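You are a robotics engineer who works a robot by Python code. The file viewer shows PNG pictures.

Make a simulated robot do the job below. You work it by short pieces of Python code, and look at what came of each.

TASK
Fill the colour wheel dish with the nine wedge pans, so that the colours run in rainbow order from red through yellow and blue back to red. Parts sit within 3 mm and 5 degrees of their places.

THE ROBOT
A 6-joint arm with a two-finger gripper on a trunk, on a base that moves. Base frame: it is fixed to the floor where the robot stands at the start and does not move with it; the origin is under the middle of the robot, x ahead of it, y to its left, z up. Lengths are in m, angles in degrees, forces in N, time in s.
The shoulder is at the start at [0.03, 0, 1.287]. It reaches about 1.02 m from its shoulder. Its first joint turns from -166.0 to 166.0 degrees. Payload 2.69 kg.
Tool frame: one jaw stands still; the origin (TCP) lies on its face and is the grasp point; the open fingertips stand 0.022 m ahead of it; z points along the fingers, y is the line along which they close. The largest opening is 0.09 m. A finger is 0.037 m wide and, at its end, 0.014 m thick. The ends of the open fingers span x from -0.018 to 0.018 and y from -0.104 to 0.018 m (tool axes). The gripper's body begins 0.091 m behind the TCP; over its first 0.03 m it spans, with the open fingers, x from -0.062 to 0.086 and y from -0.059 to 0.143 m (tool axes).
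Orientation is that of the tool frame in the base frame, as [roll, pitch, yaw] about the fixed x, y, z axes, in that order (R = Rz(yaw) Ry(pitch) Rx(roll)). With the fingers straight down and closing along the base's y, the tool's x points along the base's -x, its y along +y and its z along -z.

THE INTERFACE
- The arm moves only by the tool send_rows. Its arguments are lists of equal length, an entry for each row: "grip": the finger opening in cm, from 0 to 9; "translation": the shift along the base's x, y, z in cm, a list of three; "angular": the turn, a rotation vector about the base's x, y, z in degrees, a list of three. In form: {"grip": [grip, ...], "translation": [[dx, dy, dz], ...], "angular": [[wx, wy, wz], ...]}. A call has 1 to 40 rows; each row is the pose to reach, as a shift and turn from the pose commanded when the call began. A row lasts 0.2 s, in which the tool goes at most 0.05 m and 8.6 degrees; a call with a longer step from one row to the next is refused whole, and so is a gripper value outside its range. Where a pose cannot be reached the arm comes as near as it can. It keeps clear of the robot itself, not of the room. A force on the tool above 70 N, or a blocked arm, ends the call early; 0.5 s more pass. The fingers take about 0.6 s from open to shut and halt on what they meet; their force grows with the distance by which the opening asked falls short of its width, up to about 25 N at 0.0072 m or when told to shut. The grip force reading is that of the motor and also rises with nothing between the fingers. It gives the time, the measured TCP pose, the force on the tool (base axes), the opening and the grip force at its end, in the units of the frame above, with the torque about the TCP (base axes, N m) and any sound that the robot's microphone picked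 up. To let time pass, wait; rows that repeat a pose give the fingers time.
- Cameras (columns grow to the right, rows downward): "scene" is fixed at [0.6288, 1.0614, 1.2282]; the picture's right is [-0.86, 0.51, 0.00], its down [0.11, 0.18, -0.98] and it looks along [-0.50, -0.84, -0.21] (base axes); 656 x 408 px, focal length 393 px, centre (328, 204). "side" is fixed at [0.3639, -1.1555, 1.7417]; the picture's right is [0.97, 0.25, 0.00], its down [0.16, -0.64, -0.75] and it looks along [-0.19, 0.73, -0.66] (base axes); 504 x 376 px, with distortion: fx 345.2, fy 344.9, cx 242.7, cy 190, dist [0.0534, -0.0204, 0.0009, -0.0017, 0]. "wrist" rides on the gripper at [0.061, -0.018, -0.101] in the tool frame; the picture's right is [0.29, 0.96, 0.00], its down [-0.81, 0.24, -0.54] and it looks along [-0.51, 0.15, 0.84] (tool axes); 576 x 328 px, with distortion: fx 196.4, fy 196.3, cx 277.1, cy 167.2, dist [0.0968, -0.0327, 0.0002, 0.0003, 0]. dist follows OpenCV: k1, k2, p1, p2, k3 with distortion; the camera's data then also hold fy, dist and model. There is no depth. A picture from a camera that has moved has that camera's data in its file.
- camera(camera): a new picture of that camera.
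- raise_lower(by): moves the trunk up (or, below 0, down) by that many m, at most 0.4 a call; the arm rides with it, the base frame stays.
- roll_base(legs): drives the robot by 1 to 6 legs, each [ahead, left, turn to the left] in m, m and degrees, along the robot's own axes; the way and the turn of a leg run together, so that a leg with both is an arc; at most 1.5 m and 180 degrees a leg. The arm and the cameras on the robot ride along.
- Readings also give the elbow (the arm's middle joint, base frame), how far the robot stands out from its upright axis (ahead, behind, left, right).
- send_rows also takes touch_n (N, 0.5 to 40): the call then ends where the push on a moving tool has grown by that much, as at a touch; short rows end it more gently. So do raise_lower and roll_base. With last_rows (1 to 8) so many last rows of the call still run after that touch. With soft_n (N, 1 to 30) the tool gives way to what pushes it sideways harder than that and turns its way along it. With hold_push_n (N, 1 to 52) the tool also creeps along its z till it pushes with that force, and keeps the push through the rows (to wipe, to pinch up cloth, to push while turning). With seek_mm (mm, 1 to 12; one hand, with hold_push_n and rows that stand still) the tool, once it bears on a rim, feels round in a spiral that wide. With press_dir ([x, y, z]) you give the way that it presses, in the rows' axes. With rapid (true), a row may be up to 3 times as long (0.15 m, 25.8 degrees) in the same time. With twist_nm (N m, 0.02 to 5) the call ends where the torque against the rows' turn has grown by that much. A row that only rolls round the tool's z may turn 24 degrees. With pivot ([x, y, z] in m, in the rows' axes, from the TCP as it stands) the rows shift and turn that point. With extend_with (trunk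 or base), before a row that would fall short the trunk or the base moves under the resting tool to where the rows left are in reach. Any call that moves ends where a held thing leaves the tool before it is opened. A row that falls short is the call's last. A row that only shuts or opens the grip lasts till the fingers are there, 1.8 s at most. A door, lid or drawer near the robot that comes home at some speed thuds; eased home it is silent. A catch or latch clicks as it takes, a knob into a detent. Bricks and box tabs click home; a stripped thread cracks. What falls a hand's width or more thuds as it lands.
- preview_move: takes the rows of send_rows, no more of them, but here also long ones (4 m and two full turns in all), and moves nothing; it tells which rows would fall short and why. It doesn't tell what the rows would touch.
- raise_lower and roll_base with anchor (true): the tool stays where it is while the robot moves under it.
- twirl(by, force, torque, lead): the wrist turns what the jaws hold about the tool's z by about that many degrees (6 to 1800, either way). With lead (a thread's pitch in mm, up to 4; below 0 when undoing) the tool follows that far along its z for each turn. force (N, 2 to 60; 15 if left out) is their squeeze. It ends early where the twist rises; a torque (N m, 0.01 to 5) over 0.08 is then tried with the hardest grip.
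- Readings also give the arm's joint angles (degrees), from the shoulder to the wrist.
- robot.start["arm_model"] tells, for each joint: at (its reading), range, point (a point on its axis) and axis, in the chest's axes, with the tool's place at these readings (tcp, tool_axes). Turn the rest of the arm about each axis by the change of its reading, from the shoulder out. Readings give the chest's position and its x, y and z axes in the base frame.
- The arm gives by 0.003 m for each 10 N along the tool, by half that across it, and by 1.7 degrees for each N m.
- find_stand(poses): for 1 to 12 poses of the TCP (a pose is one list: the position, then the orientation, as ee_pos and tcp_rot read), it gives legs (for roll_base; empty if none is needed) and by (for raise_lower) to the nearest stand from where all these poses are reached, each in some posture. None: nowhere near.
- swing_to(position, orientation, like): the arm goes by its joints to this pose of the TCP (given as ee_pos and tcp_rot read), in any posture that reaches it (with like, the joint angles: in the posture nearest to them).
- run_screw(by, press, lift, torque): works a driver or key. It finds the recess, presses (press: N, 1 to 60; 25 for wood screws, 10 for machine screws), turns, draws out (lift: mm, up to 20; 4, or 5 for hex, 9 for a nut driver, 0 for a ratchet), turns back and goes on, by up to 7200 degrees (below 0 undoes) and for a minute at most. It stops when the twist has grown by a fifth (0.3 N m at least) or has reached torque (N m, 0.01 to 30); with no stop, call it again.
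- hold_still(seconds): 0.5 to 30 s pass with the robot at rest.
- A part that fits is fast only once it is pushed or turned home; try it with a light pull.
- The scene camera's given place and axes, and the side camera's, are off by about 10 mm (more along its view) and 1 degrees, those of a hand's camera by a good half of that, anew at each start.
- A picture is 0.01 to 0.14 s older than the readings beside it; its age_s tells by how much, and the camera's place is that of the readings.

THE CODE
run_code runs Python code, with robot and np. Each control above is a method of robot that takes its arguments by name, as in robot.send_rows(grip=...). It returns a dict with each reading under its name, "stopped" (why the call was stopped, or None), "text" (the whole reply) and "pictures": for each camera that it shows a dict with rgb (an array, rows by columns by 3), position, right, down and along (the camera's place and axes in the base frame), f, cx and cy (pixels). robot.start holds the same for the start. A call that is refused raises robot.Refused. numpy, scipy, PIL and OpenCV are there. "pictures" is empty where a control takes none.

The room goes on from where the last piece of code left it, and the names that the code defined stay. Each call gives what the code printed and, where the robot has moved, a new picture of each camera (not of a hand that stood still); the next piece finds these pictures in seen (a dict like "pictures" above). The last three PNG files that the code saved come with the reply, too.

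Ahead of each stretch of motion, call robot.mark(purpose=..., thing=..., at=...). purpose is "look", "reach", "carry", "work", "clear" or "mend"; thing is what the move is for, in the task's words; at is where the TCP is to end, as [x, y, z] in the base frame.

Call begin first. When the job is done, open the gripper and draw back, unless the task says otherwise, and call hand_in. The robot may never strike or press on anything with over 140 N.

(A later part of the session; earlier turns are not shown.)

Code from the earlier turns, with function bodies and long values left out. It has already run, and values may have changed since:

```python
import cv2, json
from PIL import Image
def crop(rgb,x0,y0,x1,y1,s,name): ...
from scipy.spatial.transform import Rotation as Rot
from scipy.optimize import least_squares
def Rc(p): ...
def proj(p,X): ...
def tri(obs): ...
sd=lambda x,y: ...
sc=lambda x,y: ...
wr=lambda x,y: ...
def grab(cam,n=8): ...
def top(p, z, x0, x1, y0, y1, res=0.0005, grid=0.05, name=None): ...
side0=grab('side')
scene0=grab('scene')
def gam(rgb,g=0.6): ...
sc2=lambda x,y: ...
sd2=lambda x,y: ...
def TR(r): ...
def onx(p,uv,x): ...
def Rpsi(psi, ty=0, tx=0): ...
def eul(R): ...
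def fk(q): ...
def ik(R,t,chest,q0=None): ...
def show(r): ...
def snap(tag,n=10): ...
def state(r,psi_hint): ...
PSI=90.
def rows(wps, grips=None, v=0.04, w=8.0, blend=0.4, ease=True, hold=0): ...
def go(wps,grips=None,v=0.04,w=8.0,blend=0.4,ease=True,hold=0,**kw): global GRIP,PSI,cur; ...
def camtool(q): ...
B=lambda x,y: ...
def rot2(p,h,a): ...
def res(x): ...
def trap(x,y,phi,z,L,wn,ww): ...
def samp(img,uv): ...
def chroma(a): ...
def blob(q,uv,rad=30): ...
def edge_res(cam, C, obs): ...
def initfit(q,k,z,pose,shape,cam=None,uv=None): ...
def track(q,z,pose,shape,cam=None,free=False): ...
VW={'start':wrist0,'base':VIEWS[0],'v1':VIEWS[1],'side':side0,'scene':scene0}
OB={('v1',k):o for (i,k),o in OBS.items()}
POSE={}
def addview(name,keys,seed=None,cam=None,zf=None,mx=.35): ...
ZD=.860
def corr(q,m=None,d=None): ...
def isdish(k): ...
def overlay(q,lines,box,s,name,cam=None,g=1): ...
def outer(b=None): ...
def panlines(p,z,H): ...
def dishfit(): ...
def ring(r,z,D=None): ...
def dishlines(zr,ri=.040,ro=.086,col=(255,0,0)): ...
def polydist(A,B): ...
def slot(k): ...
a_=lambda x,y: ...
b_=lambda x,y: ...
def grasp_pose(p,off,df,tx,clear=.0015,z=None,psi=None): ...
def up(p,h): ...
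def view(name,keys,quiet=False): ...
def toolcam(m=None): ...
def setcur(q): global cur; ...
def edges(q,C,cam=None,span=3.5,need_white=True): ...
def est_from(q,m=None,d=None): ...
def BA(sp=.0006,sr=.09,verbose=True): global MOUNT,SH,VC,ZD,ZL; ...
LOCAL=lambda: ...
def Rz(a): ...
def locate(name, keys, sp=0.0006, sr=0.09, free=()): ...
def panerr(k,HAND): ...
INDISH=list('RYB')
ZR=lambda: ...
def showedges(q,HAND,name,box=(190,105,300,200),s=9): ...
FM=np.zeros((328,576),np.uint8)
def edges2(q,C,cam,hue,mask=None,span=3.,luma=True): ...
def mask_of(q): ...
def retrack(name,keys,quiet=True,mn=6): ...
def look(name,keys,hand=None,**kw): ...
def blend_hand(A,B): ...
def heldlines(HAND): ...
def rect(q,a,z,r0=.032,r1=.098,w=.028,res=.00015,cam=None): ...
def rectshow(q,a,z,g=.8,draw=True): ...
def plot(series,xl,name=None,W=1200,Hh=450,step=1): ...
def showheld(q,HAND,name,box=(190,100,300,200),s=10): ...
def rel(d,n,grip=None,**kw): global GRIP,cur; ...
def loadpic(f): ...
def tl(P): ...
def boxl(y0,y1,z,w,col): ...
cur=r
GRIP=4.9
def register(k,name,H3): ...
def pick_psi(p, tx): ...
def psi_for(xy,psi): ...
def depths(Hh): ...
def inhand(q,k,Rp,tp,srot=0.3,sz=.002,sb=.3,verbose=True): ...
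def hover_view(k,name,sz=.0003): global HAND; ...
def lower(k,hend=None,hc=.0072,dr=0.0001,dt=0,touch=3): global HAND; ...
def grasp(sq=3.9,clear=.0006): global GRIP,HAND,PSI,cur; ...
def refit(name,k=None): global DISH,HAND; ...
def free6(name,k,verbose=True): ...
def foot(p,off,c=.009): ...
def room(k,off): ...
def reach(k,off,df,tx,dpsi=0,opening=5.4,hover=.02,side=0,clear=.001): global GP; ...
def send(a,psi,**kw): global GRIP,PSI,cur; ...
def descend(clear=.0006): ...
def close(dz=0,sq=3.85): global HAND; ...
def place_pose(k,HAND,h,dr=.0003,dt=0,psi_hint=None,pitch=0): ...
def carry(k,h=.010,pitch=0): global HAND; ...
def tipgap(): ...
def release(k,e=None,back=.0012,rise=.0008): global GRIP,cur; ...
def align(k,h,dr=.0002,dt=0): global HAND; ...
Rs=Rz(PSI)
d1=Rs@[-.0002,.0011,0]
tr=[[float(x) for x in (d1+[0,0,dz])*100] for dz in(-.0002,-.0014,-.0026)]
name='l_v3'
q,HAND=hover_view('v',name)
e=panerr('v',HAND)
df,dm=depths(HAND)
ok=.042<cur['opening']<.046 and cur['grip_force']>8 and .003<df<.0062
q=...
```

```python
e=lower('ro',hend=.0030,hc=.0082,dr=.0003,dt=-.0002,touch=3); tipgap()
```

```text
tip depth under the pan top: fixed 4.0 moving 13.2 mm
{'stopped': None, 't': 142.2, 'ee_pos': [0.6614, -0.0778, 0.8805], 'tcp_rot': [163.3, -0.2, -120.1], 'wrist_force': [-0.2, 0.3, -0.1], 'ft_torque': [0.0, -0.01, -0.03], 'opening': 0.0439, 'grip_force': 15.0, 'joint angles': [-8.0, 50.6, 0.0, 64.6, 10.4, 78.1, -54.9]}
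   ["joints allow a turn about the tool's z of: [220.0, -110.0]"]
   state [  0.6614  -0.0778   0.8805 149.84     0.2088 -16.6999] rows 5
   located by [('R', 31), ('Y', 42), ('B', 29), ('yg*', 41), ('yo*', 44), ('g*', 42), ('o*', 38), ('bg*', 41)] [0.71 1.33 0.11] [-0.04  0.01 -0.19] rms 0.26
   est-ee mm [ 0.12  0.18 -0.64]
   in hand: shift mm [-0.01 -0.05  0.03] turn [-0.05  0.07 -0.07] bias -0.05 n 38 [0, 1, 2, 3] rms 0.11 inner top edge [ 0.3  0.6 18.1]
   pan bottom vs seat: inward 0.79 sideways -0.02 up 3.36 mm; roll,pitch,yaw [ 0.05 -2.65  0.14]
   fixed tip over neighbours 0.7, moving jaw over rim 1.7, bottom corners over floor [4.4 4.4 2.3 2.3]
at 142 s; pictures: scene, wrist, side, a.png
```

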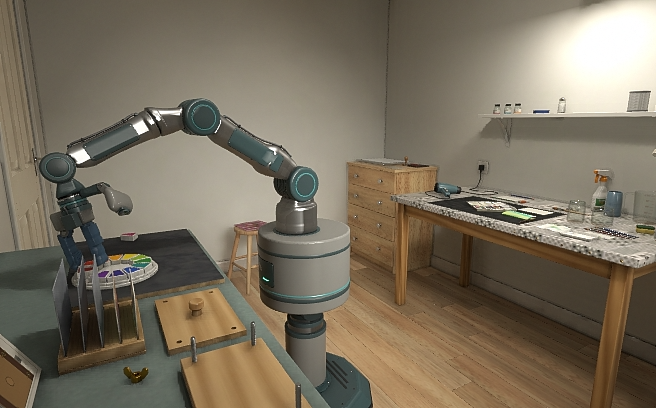

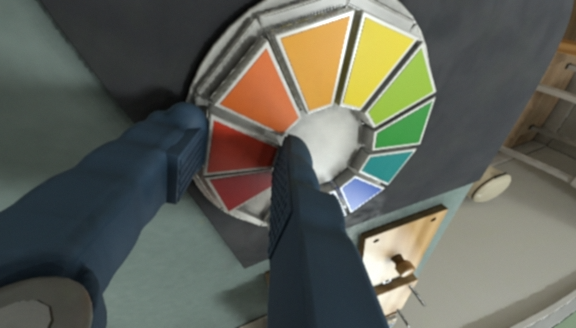

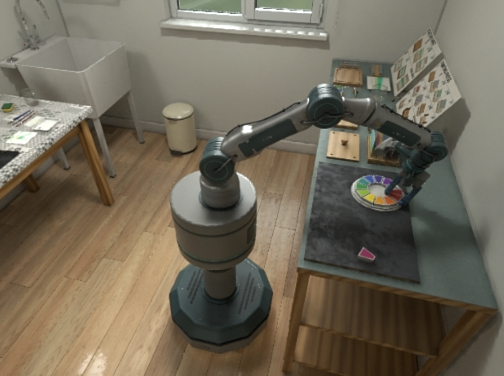

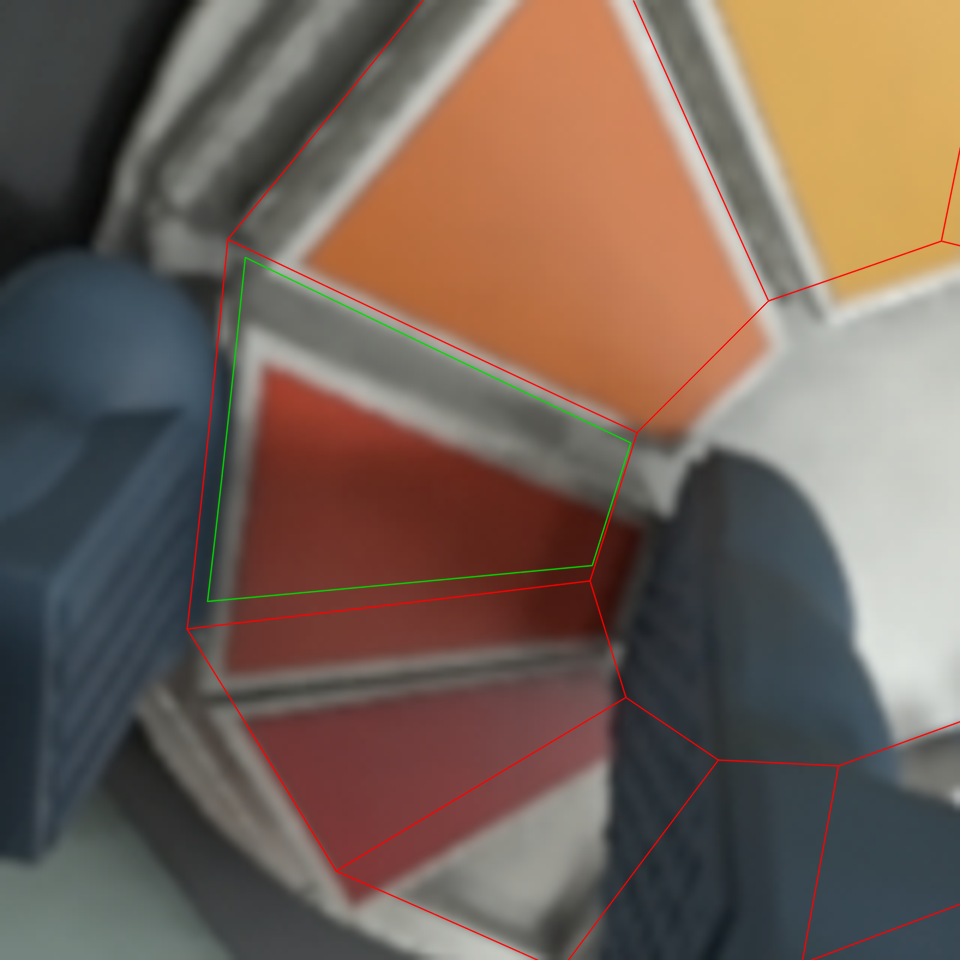

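```python
e=release('ro',back=.0008)
```

```text
{'stopped': None, 't': 143.2, 'ee_pos': [0.6614, -0.0779, 0.8806], 'tcp_rot': [163.2, -0.2, -120.2], 'wrist_force': [-0.4, 0.2, -0.7], 'ft_torque': [-0.02, 0.0, 0.0], 'opening': 0.049, 'grip_force': 0.0, 'joint angles': [-8.0, 50.7, 0.0, 64.5, 10.4, 78.3, -54.9]}
   ["joints allow a turn about the tool's z of: [220.0, -110.0]"]
   located by [('R', 32), ('Y', 41), ('B', 31), ('yg*', 41), ('yo*', 44), ('g*', 42), ('o*', 38), ('bg*', 41)] [ 0.81  1.17 -0.26] [-0.05  0.01 -0.19] rms 0.26
   est-ee mm [ 0.25  0.13 -0.96]
   in hand: shift mm [ 1.69 -0.02 -2.39] turn [3.04 0.16 0.08] bias 0.08 n 43 [0, 1, 2, 3] rms 0.13 inner top edge [ 1.9 -0.4 19.8]
   pan bottom vs seat: inward -0.76 sideways 2.63 up 2.32 mm; roll,pitch,yaw [3.04 0.16 0.08]
   placed ro [-0.53  0.46] mm -0.02 deg
at 143 s; pictures: scene, wrist, side, b.png
```

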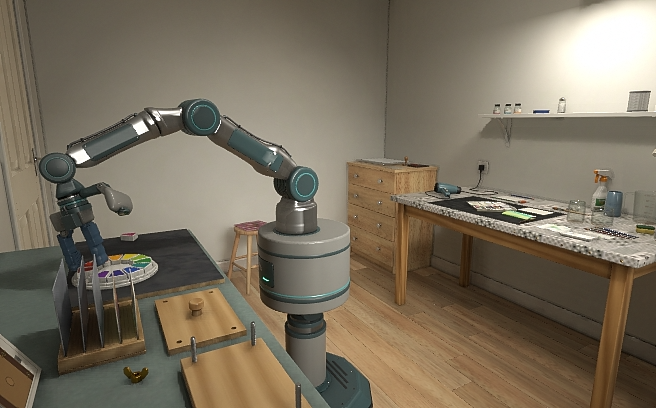

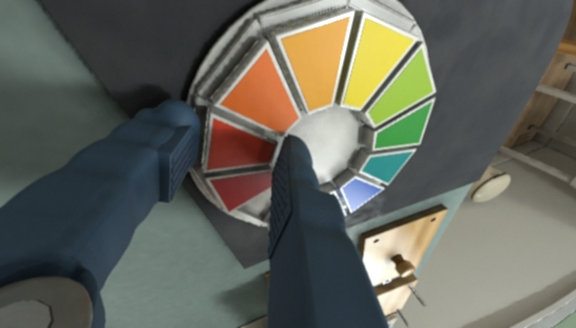

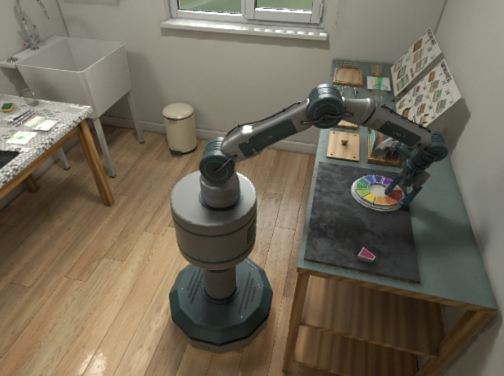

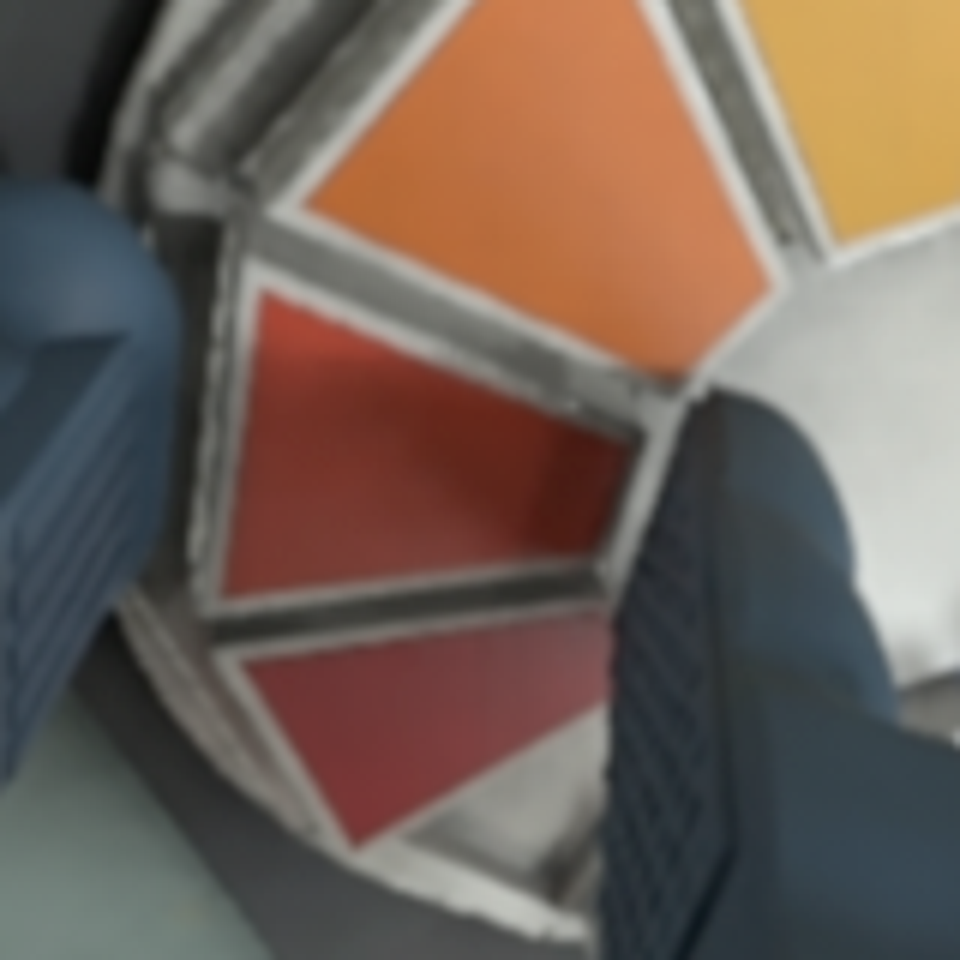

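```python
q=reach('m',0,.0043,-14,opening=5.4,hover=.018)
if q is not None: BA(verbose=False); DISH=dishfit(); setcur(q); print(POSE['m'])
```

```text
room m []
every row is in reach 26 joints [ 17.  31.   0. 105.  -3.  31.  99.]
{'stopped': None, 't': 148.9, 'ee_pos': [0.5936, -0.3936, 0.8857], 'tcp_rot': [166.1, -0.1, 66.1], 'wrist_force': [0.6, 0.5, 0.1], 'ft_torque': [-0.01, 0.0, 0.04], 'opening': 0.0533, 'grip_force': 0.1, 'joint angles': [17.5, 28.8, 0.0, 104.1, -2.7, 33.1, 98.7]}
   ["joints allow a turn about the tool's z of: [70.0, -270.0]"]
   located by [('m', 43)] [ 1.19 -0.05 -0.07] [-0.01 -0.03  0.01] rms 0.1
   est-ee mm [-0.55  0.58 -0.25]
   p_m m [-0.  0.  0.] 43 [0, 1, 2, 3] 0.08
mount mm [2.12 0.04 4.28] +- [0.12 0.12 0.18] deg [ 0.08 -0.39 -0.14] ZL,ZD 0.8502 0.8584 SH [40.1905 14.019  35.654 ]
dish [ 0.6216 -0.0548 -0.2753  0.0624] [ 0.02 -0.02 -0.01  0.01  0.03  0.01 -0.03 -0.   -0.01]
   est-ee mm [-0.67  0.61 -0.23]
[  0.5755  -0.3836 -24.094 ]
at 149 s; pictures: scene, wrist, side, a.png
```

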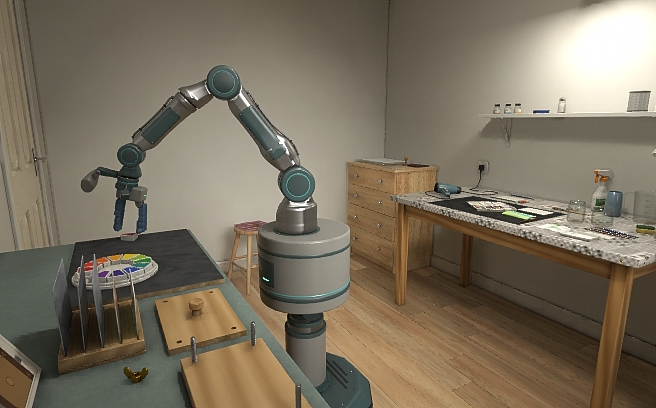

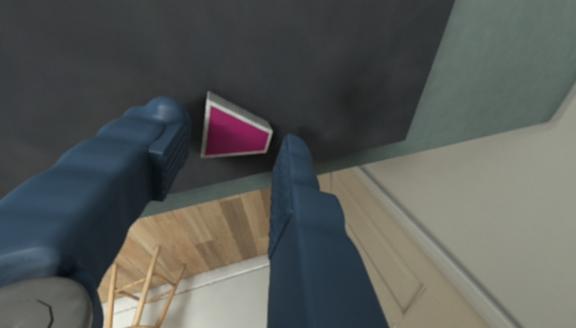

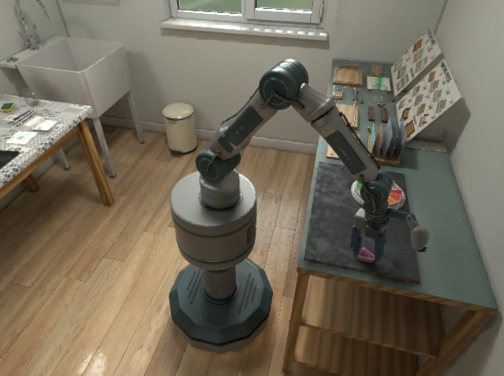

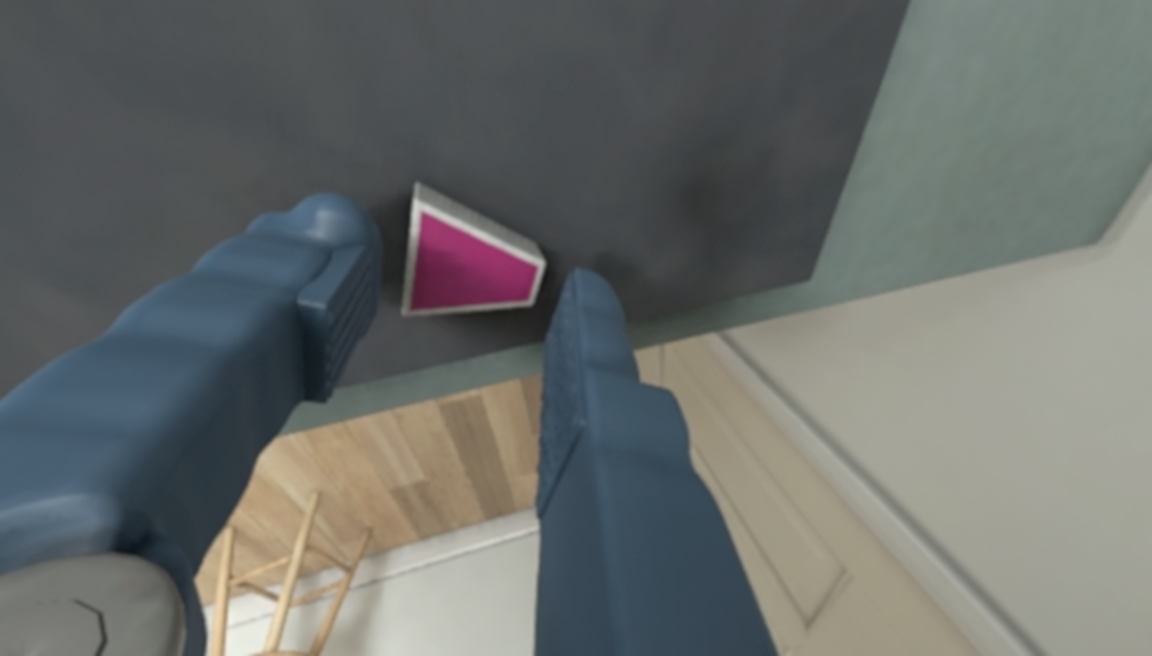

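```python
df=descend()
q=close(dz=(df-.0042)*.6 if not .0034<df<.0052 else 0)
df,dm=depths(HAND)
ok=.042<cur['opening']<.046 and cur['grip_force']>8 and .003<df<.0062
if ok:
    q=carry('m',h=.011,pitch=2.7)
    if q is not None: refit('h_m','m'); tipgap()
```

```text
{'stopped': None, 't': 150.1, 'ee_pos': [0.5925, -0.3907, 0.8679], 'tcp_rot': [166.0, -0.1, 66.2], 'wrist_force': [-0.3, -1.1, 0.4], 'ft_torque': [-0.02, -0.01, -0.02], 'opening': 0.0499, 'grip_force': 0.0, 'joint angles': [17.3, 30.2, 0.0, 105.1, -2.9, 30.8, 99.1]}
   ["joints allow a turn about the tool's z of: [70.0, -270.0]"]
   located by [('m', 43)] [0.76 0.18 1.35] [-0.03 -0.02 -0.02] rms 0.12
   est-ee mm [-1.1  -0.69  0.78]
   inner top edge [ 0.6  0.1 19. ]
   tip depth under the pan top: fixed 2.9 moving 11.9 mm
{'stopped': None, 't': 151.4, 'ee_pos': [0.5932, -0.392, 0.8673], 'tcp_rot': [166.0, 0.0, 65.6], 'wrist_force': [0.0, 0.1, 1.3], 'ft_torque': [-0.03, 0.02, -0.01], 'opening': 0.0434, 'grip_force': 15.1, 'joint angles': [17.2, 30.4, 0.0, 105.0, -3.5, 30.7, 100.1]}
   ['mean force: [-0.23, 0.11, 0.8]', "joints allow a turn about the tool's z of: [70.0, -270.0]"]
   located by [] [0. 0. 0.] [0. 0. 0.] rms 0.0
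   est-ee mm [-1.27  0.4  -0.67]
   in hand: shift mm [ 0.55 -0.24  0.01] turn [ 0.05  0.36 -0.14] bias 0.14 n 43 [0, 1, 2, 3] rms 0.07 inner top edge [ 1.1  0.7 17.3]
   pan now at [ 0.92  0.19 -0.07] [ 0.05  0.36 -0.14]
   tip depth under the pan top: fixed 4.7 moving 14.1 mm
   tip depth under the pan top: fixed 4.7 moving 14.1 mm
every row is in reach 33 joints [ -17.   56.   -0.   54.   -3.   87. -102.]
{'stopped': None, 't': 159.2, 'ee_pos': [0.6617, -0.0287, 0.8865], 'tcp_rot': [162.7, 0.1, -59.9], 'wrist_force': [-1.2, 0.0, -0.3], 'ft_torque': [-0.02, 0.0, 0.03], 'opening': 0.0434, 'grip_force': 14.7, 'joint angles': [-17.2, 55.2, 0.0, 54.6, -3.5, 87.0, -101.9]}
   ["joints allow a turn about the tool's z of: [270.0, -70.0]"]
   state [  0.6617  -0.0287   0.8865 210.1311  -0.1047 -17.3   ] rows 33
   located by [('R', 44), ('Y', 42), ('bv*', 23), ('yg*', 41), ('yo*', 41), ('g*', 39), ('o*', 42), ('v*', 24), ('ro*', 44)] [-1.25  0.17  0.27] [ 0.06 -0.25 -0.09] rms 0.23
   est-ee mm [-1.54  0.26  0.57]
   in hand: shift mm [-0.01 -0.05 -0.01] turn [-0.   -0.   -0.19] bias 0.05 n 43 [0, 1, 2, 3] rms 0.11 inner top edge [ 1.   0.6 17.3]
   pan bottom vs seat: inward 0.16 sideways -2.80 up 11.28 mm; roll,pitch,yaw [-0.1  -2.86  0.02]
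mount mm [2.12 0.09 4.27] +- [0.12 0.12 0.18] deg [ 0.09 -0.39 -0.12] ZL,ZD 0.8502 0.8583 SH [40.1984 14.0112 35.6543]
   h_m R [-0.08 -0.05  0.01] 44 [0, 1, 2, 3] 0.24
   h_m Y [-0.12  0.01 -0.14] 42 [0, 1, 2, 3] 0.13
   h_m bv* [-0.43 -0.21 -0.09] 23 [1, 2, 3] 0.15
   h_m yg* [-0.04 -0.05  0.12] 41 [0, 1, 2, 3] 0.08
   h_m yo* [0.12 0.01 0.11] 41 [0, 1, 2, 3] 0.23
   h_m g* [-0.18  0.33  0.11] 38 [0, 1, 2, 3] 0.09
   h_m o* [ 0.14  0.   -0.18] 42 [0, 1, 2, 3] 0.11
   h_m v* [ 0.15 -0.2  -0.02] 24 [0, 1, 2] 0.07
   h_m ro* [ 0.02  0.06 -0.07] 44 [0, 1, 2, 3] 0.08
dish [ 0.6217 -0.0548 -0.2965  0.0624] [ 0.02 -0.02 -0.01  0.01  0.02  0.01 -0.02 -0.   -0.01]
   est-ee mm [-1.46  0.25  0.45]
   in hand: shift mm [-0.01  0.02  0.01] turn [-0.01  0.   -0.02] bias 0.05 n 43 [0, 1, 2, 3] rms 0.11 inner top edge [ 1.   0.6 17.3]
   pan bottom vs seat: inward 0.17 sideways -2.86 up 11.18 mm; roll,pitch,yaw [-0.13 -2.91  0.04]
   fixed tip over neighbours 7.9, moving jaw over rim 8.5, bottom corners over floor [12.3 12.3 10.1 10. ]
at 159 s; pictures: scene, wrist, side, c.png, a.png
```

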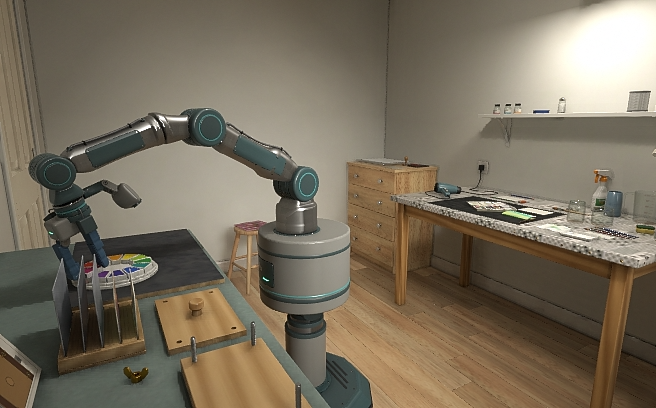

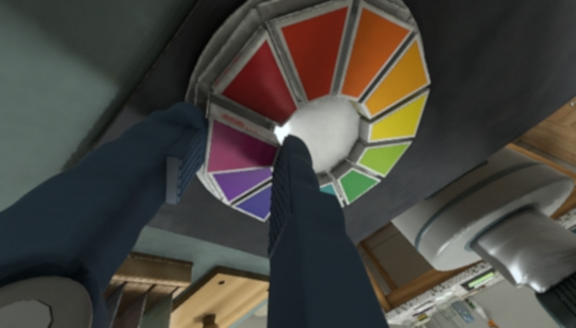

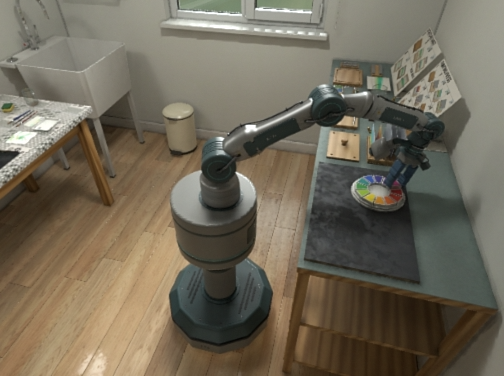

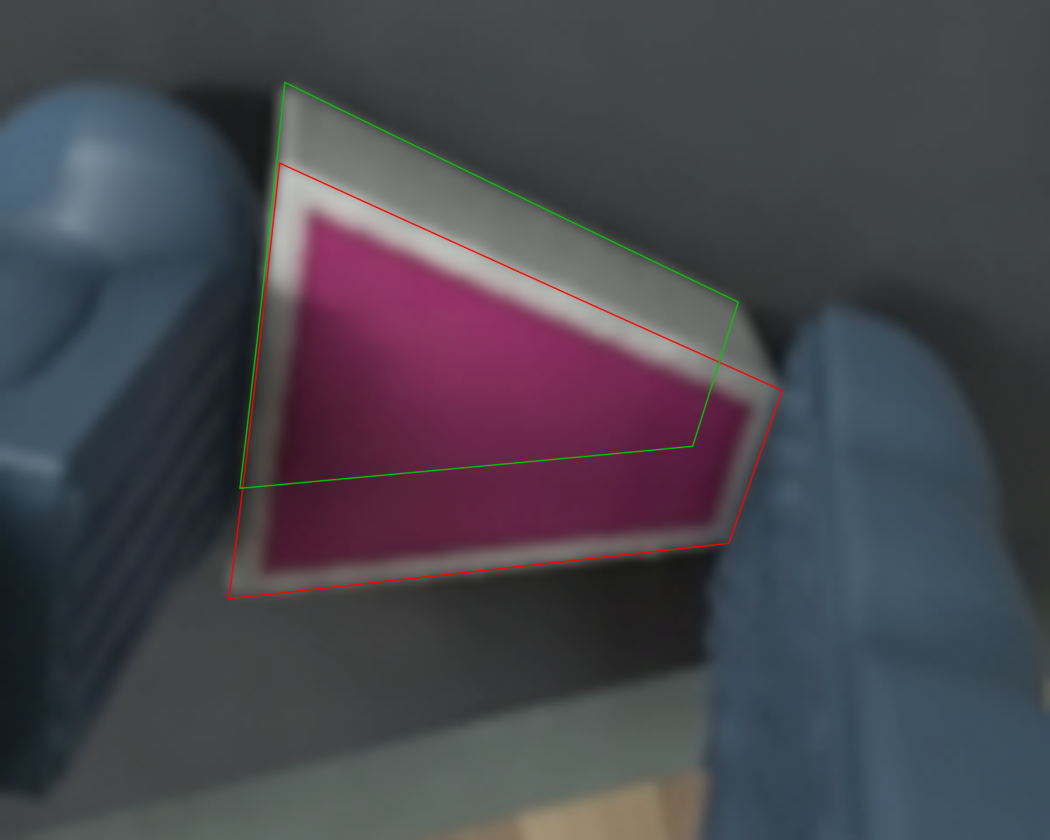

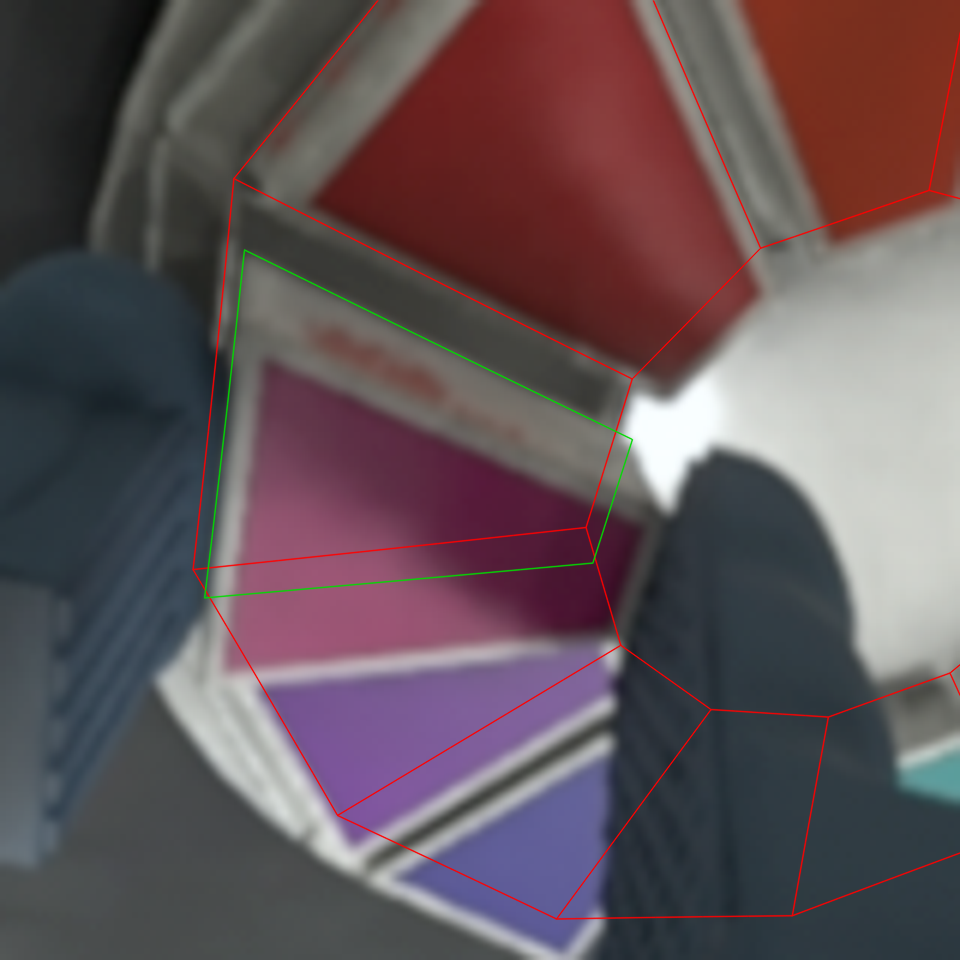

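```python
align('m',.0084,dr=.0002,dt=-.0003); tipgap()
e=lower('m',hend=.0035,hc=.007,dr=.0002,dt=0,touch=3); tipgap()
```

```text
{'stopped': None, 't': 159.9, 'ee_pos': [0.6639, -0.0315, 0.8843], 'tcp_rot': [162.7, 0.1, -59.9], 'wrist_force': [0.0, 0.7, -1.5], 'ft_torque': [0.0, -0.03, 0.02], 'opening': 0.0434, 'grip_force': 14.8, 'joint angles': [-17.0, 55.5, 0.0, 54.4, -3.6, 86.8, -102.1]}
   ["joints allow a turn about the tool's z of: [270.0, -70.0]"]
   state [  0.6639  -0.0315   0.8843 210.1311  -0.1047 -17.3   ] rows 2
   located by [('R', 44), ('Y', 41), ('bv*', 23), ('yg*', 41), ('yo*', 41), ('g*', 38), ('o*', 42), ('v*', 25), ('ro*', 44)] [-0.56  0.73  1.07] [ 0.07 -0.2   0.  ] rms 0.2
   est-ee mm [-2.08  0.64  0.57]
   in hand: shift mm [ 0.03  0.01 -0.04] turn [ 0.04 -0.01  0.  ] bias 0.05 n 43 [0, 1, 2, 3] rms 0.09 inner top edge [ 1.1  0.7 17.2]
   pan bottom vs seat: inward -0.03 sideways 0.07 up 9.15 mm; roll,pitch,yaw [-0.06 -2.89  0.05]
   fixed tip over neighbours 5.8, moving jaw over rim 6.4, bottom corners over floor [10.3 10.3  8.   8. ]
   tip depth under the pan top: fixed 4.8 moving 14.2 mm
{'stopped': None, 't': 161.0, 'ee_pos': [0.6633, -0.0316, 0.8793], 'tcp_rot': [162.7, 0.1, -59.9], 'wrist_force': [-0.6, 0.0, 0.8], 'ft_torque': [0.01, 0.02, 0.0], 'opening': 0.0434, 'grip_force': 14.5, 'joint angles': [-17.0, 56.0, 0.0, 54.4, -3.6, 86.4, -102.0]}
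   ["joints allow a turn about the tool's z of: [270.0, -70.0]"]
   state [  0.6633  -0.0316   0.8793 210.1311  -0.1047 -17.3   ] rows 4
   located by [('R', 34), ('Y', 42), ('bv*', 21), ('yg*', 41), ('yo*', 41), ('g*', 38), ('o*', 42), ('v*', 35), ('ro*', 44)] [-1.46  0.25  1.87] [ 0.02 -0.17 -0.04] rms 0.2
   est-ee mm [-1.28  0.18  0.17]
   in hand: shift mm [ 0.05  0.   -0.06] turn [0.03 0.   0.02] bias 0.08 n 43 [0, 1, 2, 3] rms 0.09 inner top edge [ 1.1  0.7 17.2]
   pan bottom vs seat: inward 0.05 sideways 0.72 up 3.80 mm; roll,pitch,yaw [-0.03 -2.89  0.06]
   fixed tip over neighbours 0.4, moving jaw over rim 1.0, bottom corners over floor [4.9 4.9 2.7 2.7]
at 161 s; pictures: scene, wrist, side, a.png
```

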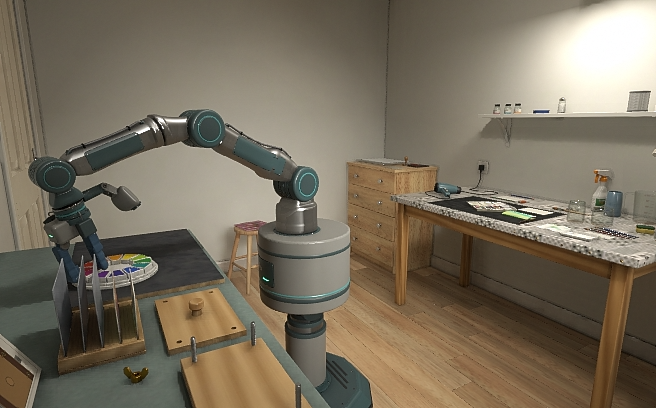

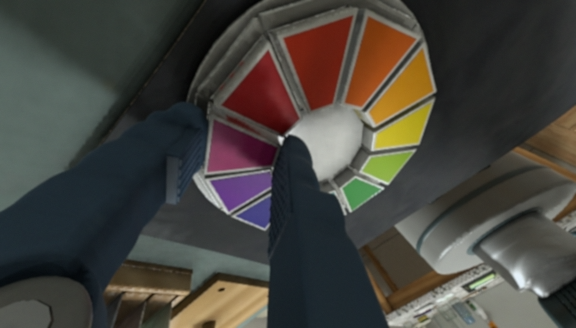

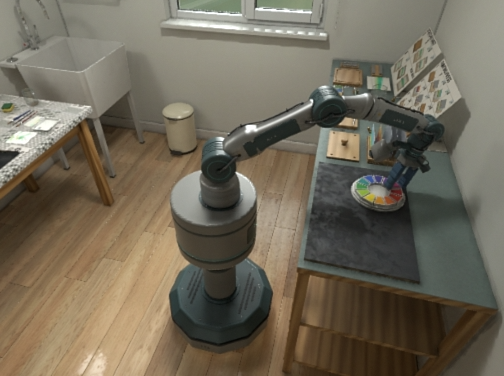

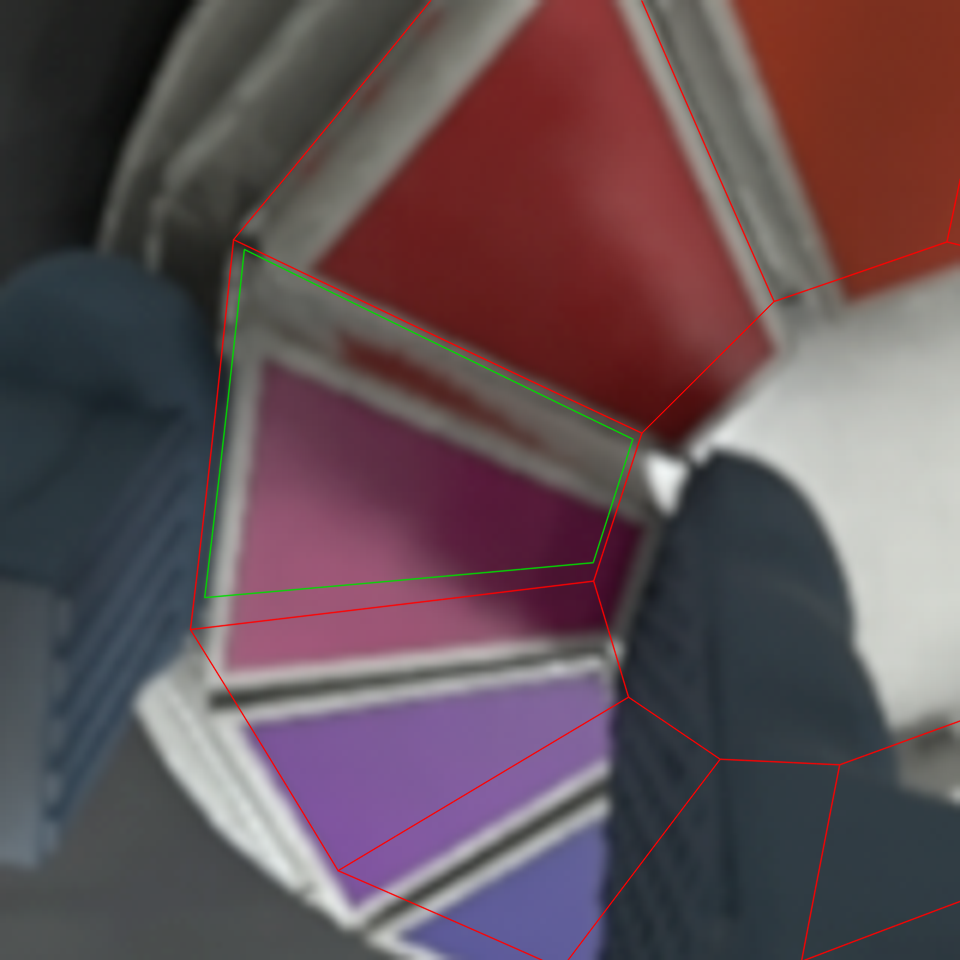

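```python
e=release('m',back=.001)
```

```text
{'stopped': None, 't': 162.4, 'ee_pos': [0.6618, -0.0328, 0.8781], 'tcp_rot': [162.5, 0.2, -60.1], 'wrist_force': [0.9, -0.1, -0.3], 'ft_torque': [0.01, 0.0, 0.01], 'opening': 0.0483, 'grip_force': 0.0, 'joint angles': [-17.0, 55.7, 0.0, 55.0, -3.7, 86.2, -102.0]}
   ["joints allow a turn about the tool's z of: [270.0, -70.0]"]
   located by [('R', 33), ('Y', 42), ('bv*', 22), ('yg*', 41), ('yo*', 41), ('g*', 38), ('o*', 43), ('v*', 36), ('ro*', 44)] [0.41 0.53 0.77] [ 0.03 -0.13 -0.08] rms 0.21
   est-ee mm [-0.75  1.04  0.87]
   in hand: shift mm [ 1.55 -0.28 -1.9 ] turn [ 1.79  0.23 -0.22] bias 0.13 n 43 [0, 1, 2, 3] rms 0.11 inner top edge [ 2.  -1.2 19.5]
   pan bottom vs seat: inward -0.92 sideways 2.11 up 1.74 mm; roll,pitch,yaw [ 1.79  0.23 -0.22]
   placed m [-0.59  0.62] mm -0.18 deg
at 162 s; pictures: scene, wrist, side, b.png
```

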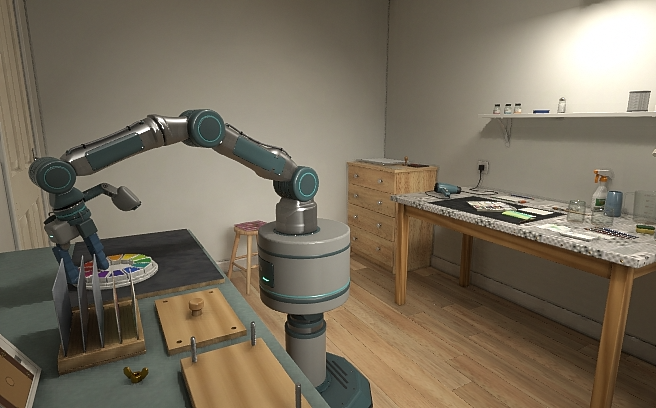

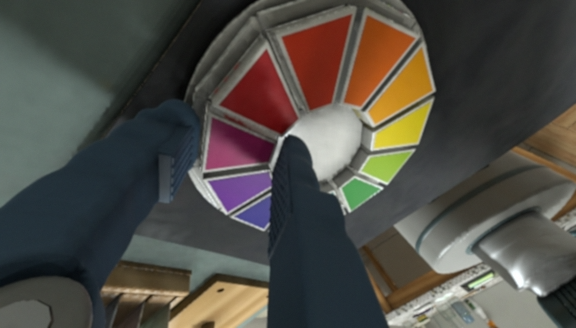

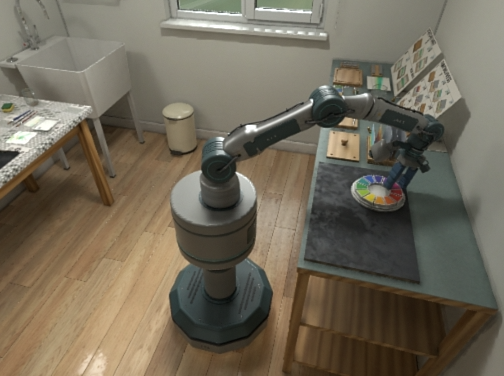

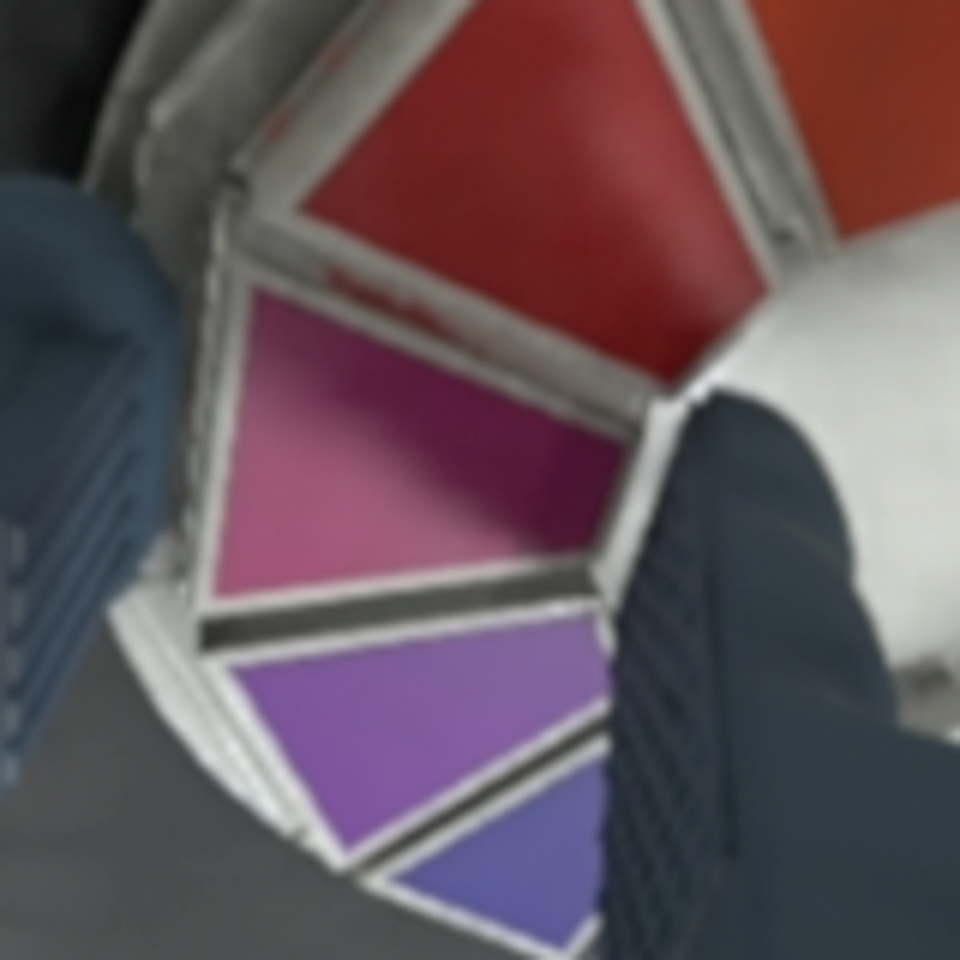

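```python
MJ=FM.copy(); cv2.fillPoly(MJ,[np.array([(0,92),(50,73),(95,85),(108,150),(100,205),(72,235),(100,328),(0,328)])],1)
tc=toolcam(); best=[]
ctr=np.array([np.r_[POSE[k][:2],ZD] for k in INDISH]); crn=np.concatenate([trap(*POSE[k],ZD,*outer()) for k in INDISH])
m0=np.r_[POSE['m*'][:2],ZD]; d0=corr(VW['r_m'])['position']-m0; d0/=np.linalg.norm(d0)
for x in np.arange(.46,.64,.02):
  for y in np.arange(-.16,.04,.02):
    for z in(.96,.98,1.0):
      for psi in(170,190,210,230):
        R=Rpsi(psi); t=np.array([x,y,z]); L=(crn-t)@R; uv=proj(tc,L)
        if ((L-tc['position'])@Rc(tc))[:,2].min()<.05: continue
        ins=(uv[:,0]>8)&(uv[:,0]<568)&(uv[:,1]>8)&(uv[:,1]<320); u=np.clip(uv.round().astype(int),0,[575,327])
        vis=ins&(MJ[u[:,1],u[:,0]]==0); d=t+R@tc['position']-m0; dist=np.linalg.norm(d); ang=np.degrees(np.arccos(d@d0/dist))
        best.append((vis.sum()+min(ang,40)/8-dist*20-abs(psi-210)/40,vis.sum(),ang,dist,x,y,z,psi))
best.sort(reverse=True); print(np.array(best[:6]).round(2))
x,y,z,psi=best[0][4:]
robot.mark(purpose='clear',thing='colour wheel dish',at=[float(x),float(y),float(z)])
s0=state(cur,PSI); w1=up(s0,.05); wps=[w1,[x,y,z,psi,0,0]]; a=rows(wps,[5.2,9]); pv=robot.preview_move(**a)['text']; print(pv)
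if 'every row is in reach' in pv:
    go(wps,[5.2,9]); q=look('end',INDISH,None,sp=.001); retrack('end',INDISH,quiet=False)
    crop(q['rgb'],0,0,576,328,2,'a.png')
```

```text
[[ 47.55  48.    38.8    0.27   0.58  -0.12   0.98 210.  ]
 [ 47.44  48.    38.82   0.27   0.6   -0.16   0.96 210.  ]
 [ 47.43  48.    39.63   0.28   0.58  -0.14   0.98 210.  ]
 [ 47.23  48.    40.6    0.29   0.58  -0.16   0.98 210.  ]
 [ 47.07  48.    41.82   0.3    0.56  -0.14   1.   210.  ]
 [ 47.06  48.    37.54   0.28   0.58  -0.12   1.   210.  ]]
every row is in reach
{'stopped': None, 't': 164.3, 'ee_pos': [0.5807, -0.1214, 0.9815], 'tcp_rot': [-179.9, 0.4, -59.8], 'wrist_force': [0.0, 0.2, -0.1], 'ft_torque': [-0.01, -0.03, -0.01], 'opening': 0.0894, 'grip_force': 0.0, 'joint angles': [-9.0, 24.6, 0.0, 93.1, 0.4, 62.2, -111.1]}
   ["joints allow a turn about the tool's z of: [280.0, -60.0]"]
   state [  0.5807  -0.1214   0.9815 210.1993  -0.4      0.1   ] rows 7
   located by [('R', 40), ('Y', 41), ('B', 35), ('bv*', 38), ('yg*', 38), ('yo*', 41), ('g*', 36), ('o*', 41), ('bg*', 35), ('v*', 41), ('ro*', 41), ('m*', 40)] [-1.07 -1.04  0.9 ] [ 0.07 -0.16 -0.05] rms 0.2
   est-ee mm [-0.84  0.7   0.31]
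   end R [0.05 0.03 0.1 ] 40 [0, 1, 2, 3] 0.14
   end Y [-0.04 -0.11  0.02] 41 [0, 1, 2, 3] 0.06
   end B [-0.06  0.29 -0.19] 35 [0, 1, 2, 3] 0.07
   end bv* [-0.01  0.25 -0.13] 38 [0, 1, 2, 3] 0.25
   end yg* [-0.05 -0.   -0.16] 38 [0, 1, 2, 3] 0.08
   end yo* [ 0.   -0.13 -0.17] 41 [0, 1, 2, 3] 0.24
   end g* [-0.05  0.12  0.1 ] 36 [0, 1, 2, 3] 0.06
   end o* [-0.04 -0.12  0.02] 41 [0, 1, 2, 3] 0.2
   end bg* [ 0.01 -0.08  0.38] 35 [0, 1, 2, 3] 0.19
   end v* [ 0.   -0.02  0.09] 41 [0, 1, 2, 3] 0.28
   end ro* [ 0.14  0.13 -0.05] 41 [0, 1, 2, 3] 0.18
   end m* [-0.05  0.    0.34] 40 [0, 1, 2, 3] 0.24
at 164 s; pictures: scene, wrist, side, a.png
```

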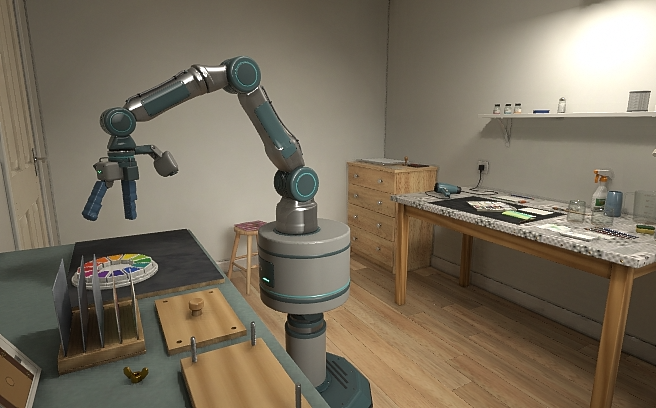

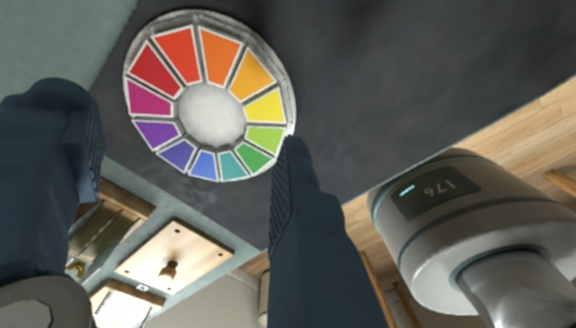

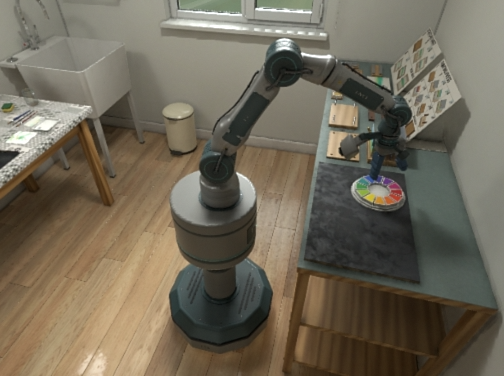

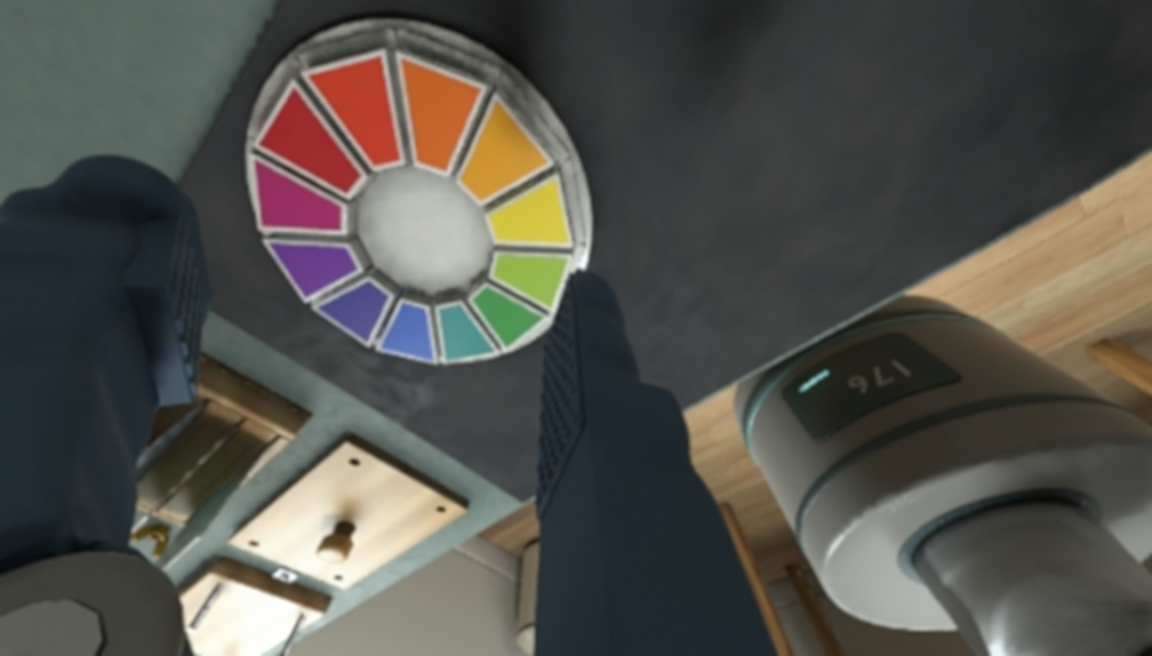

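```python
BA(verbose=False); DISH=dishfit()
for k in ['R','ro*','o*','yo*','Y','yg*','g*','bg*','B','bv*','v*','m*']:
    s=slot(k.rstrip('*')); ns=[n for n,kk in OB if kk==k]; cams={n:corr(VW[n]) for n in ns}
    def C(x): return LOCAL()@(Rz(s[2])@Rot.from_rotvec(x[3:6]).as_matrix()).T+np.r_[s[:2],ZD]+Rz(s[2])@x[:3]
    f=least_squares(lambda x:np.concatenate([(edge_res(cams[n],C(x),OB[(n,k)])-x[6])/.3 for n in ns]+[[x[6]/.3]]),np.zeros(7),x_scale=[.001]*3+[.02]*3+[.3],loss='soft_l1',f_scale=2)
    print('%4s'%k,'mm',(f.x[:3]*1e3).round(1),'deg',np.degrees(f.x[3:6]).round(1),'views',len(ns))
top(corr(VW['end']),ZD,0.51,0.735,-0.167,0.058,res=.00025,grid=0,name='a.png')
s1=grab('side',4); c1=grab('scene',4)
Image.fromarray(np.hstack([cv2.resize(x['rgb'][30:300,295:480],None,fx=3,fy=3,interpolation=cv2.INTER_CUBIC) for x in(side0,s1)])).save('b.png')
Image.fromarray(np.vstack([cv2.resize(x['rgb'][220:408,0:330],None,fx=2.6,fy=2.6,interpolation=cv2.INTER_CUBIC) for x in(scene0,c1)])).save('c.png')
```

```text
mount mm [2.11 0.12 4.28] +- [0.12 0.12 0.18] deg [ 0.1  -0.38 -0.12] ZL,ZD 0.8502 0.8583 SH [40.1915 13.9903 35.6331]
dish [ 0.6217 -0.0549 -0.2975  0.0624] [ 0.02 -0.02 -0.01  0.    0.02  0.01 -0.02 -0.01 -0.01]
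   R mm [ 0.  -0.   0.1] deg [ 0.  -0.2 -0.1] views 30
 ro* mm [-0.5  0.2 -0.1] deg [ 0.8 -0.2 -0.1] views 4
  o* mm [-0.5  0.3 -0. ] deg [-0.2 -0.   0. ] views 17
 yo* mm [-0.5 -0.3 -0.1] deg [-0.3 -0.2 -0.1] views 18
   Y mm [-0.  -0.   0.1] deg [ 0.3 -0.   0. ] views 30
 yg* mm [-0.4  0.2 -0.1] deg [ 0.5  0.  -0. ] views 20
  g* mm [-0.4 -0.1 -0.1] deg [ 0.3  0.1 -0.1] views 14
 bg* mm [0.2 0.  0. ] deg [-0.3 -0.2  0.1] views 4
   B mm [0.  0.  0.1] deg [ 0.2  0.2 -0. ] views 23
 bv* mm [-0.1  0.  -0. ] deg [ 0.3 -0.1 -0.4] views 20
  v* mm [-0.6 -0.1  0. ] deg [ 0.1 -0.1  0.2] views 7
  m* mm [-0.6  0.8  0.3] deg [ 0.7 -1.2  0.3] views 2
at 164 s; pictures: a.png, b.png, c.png
```

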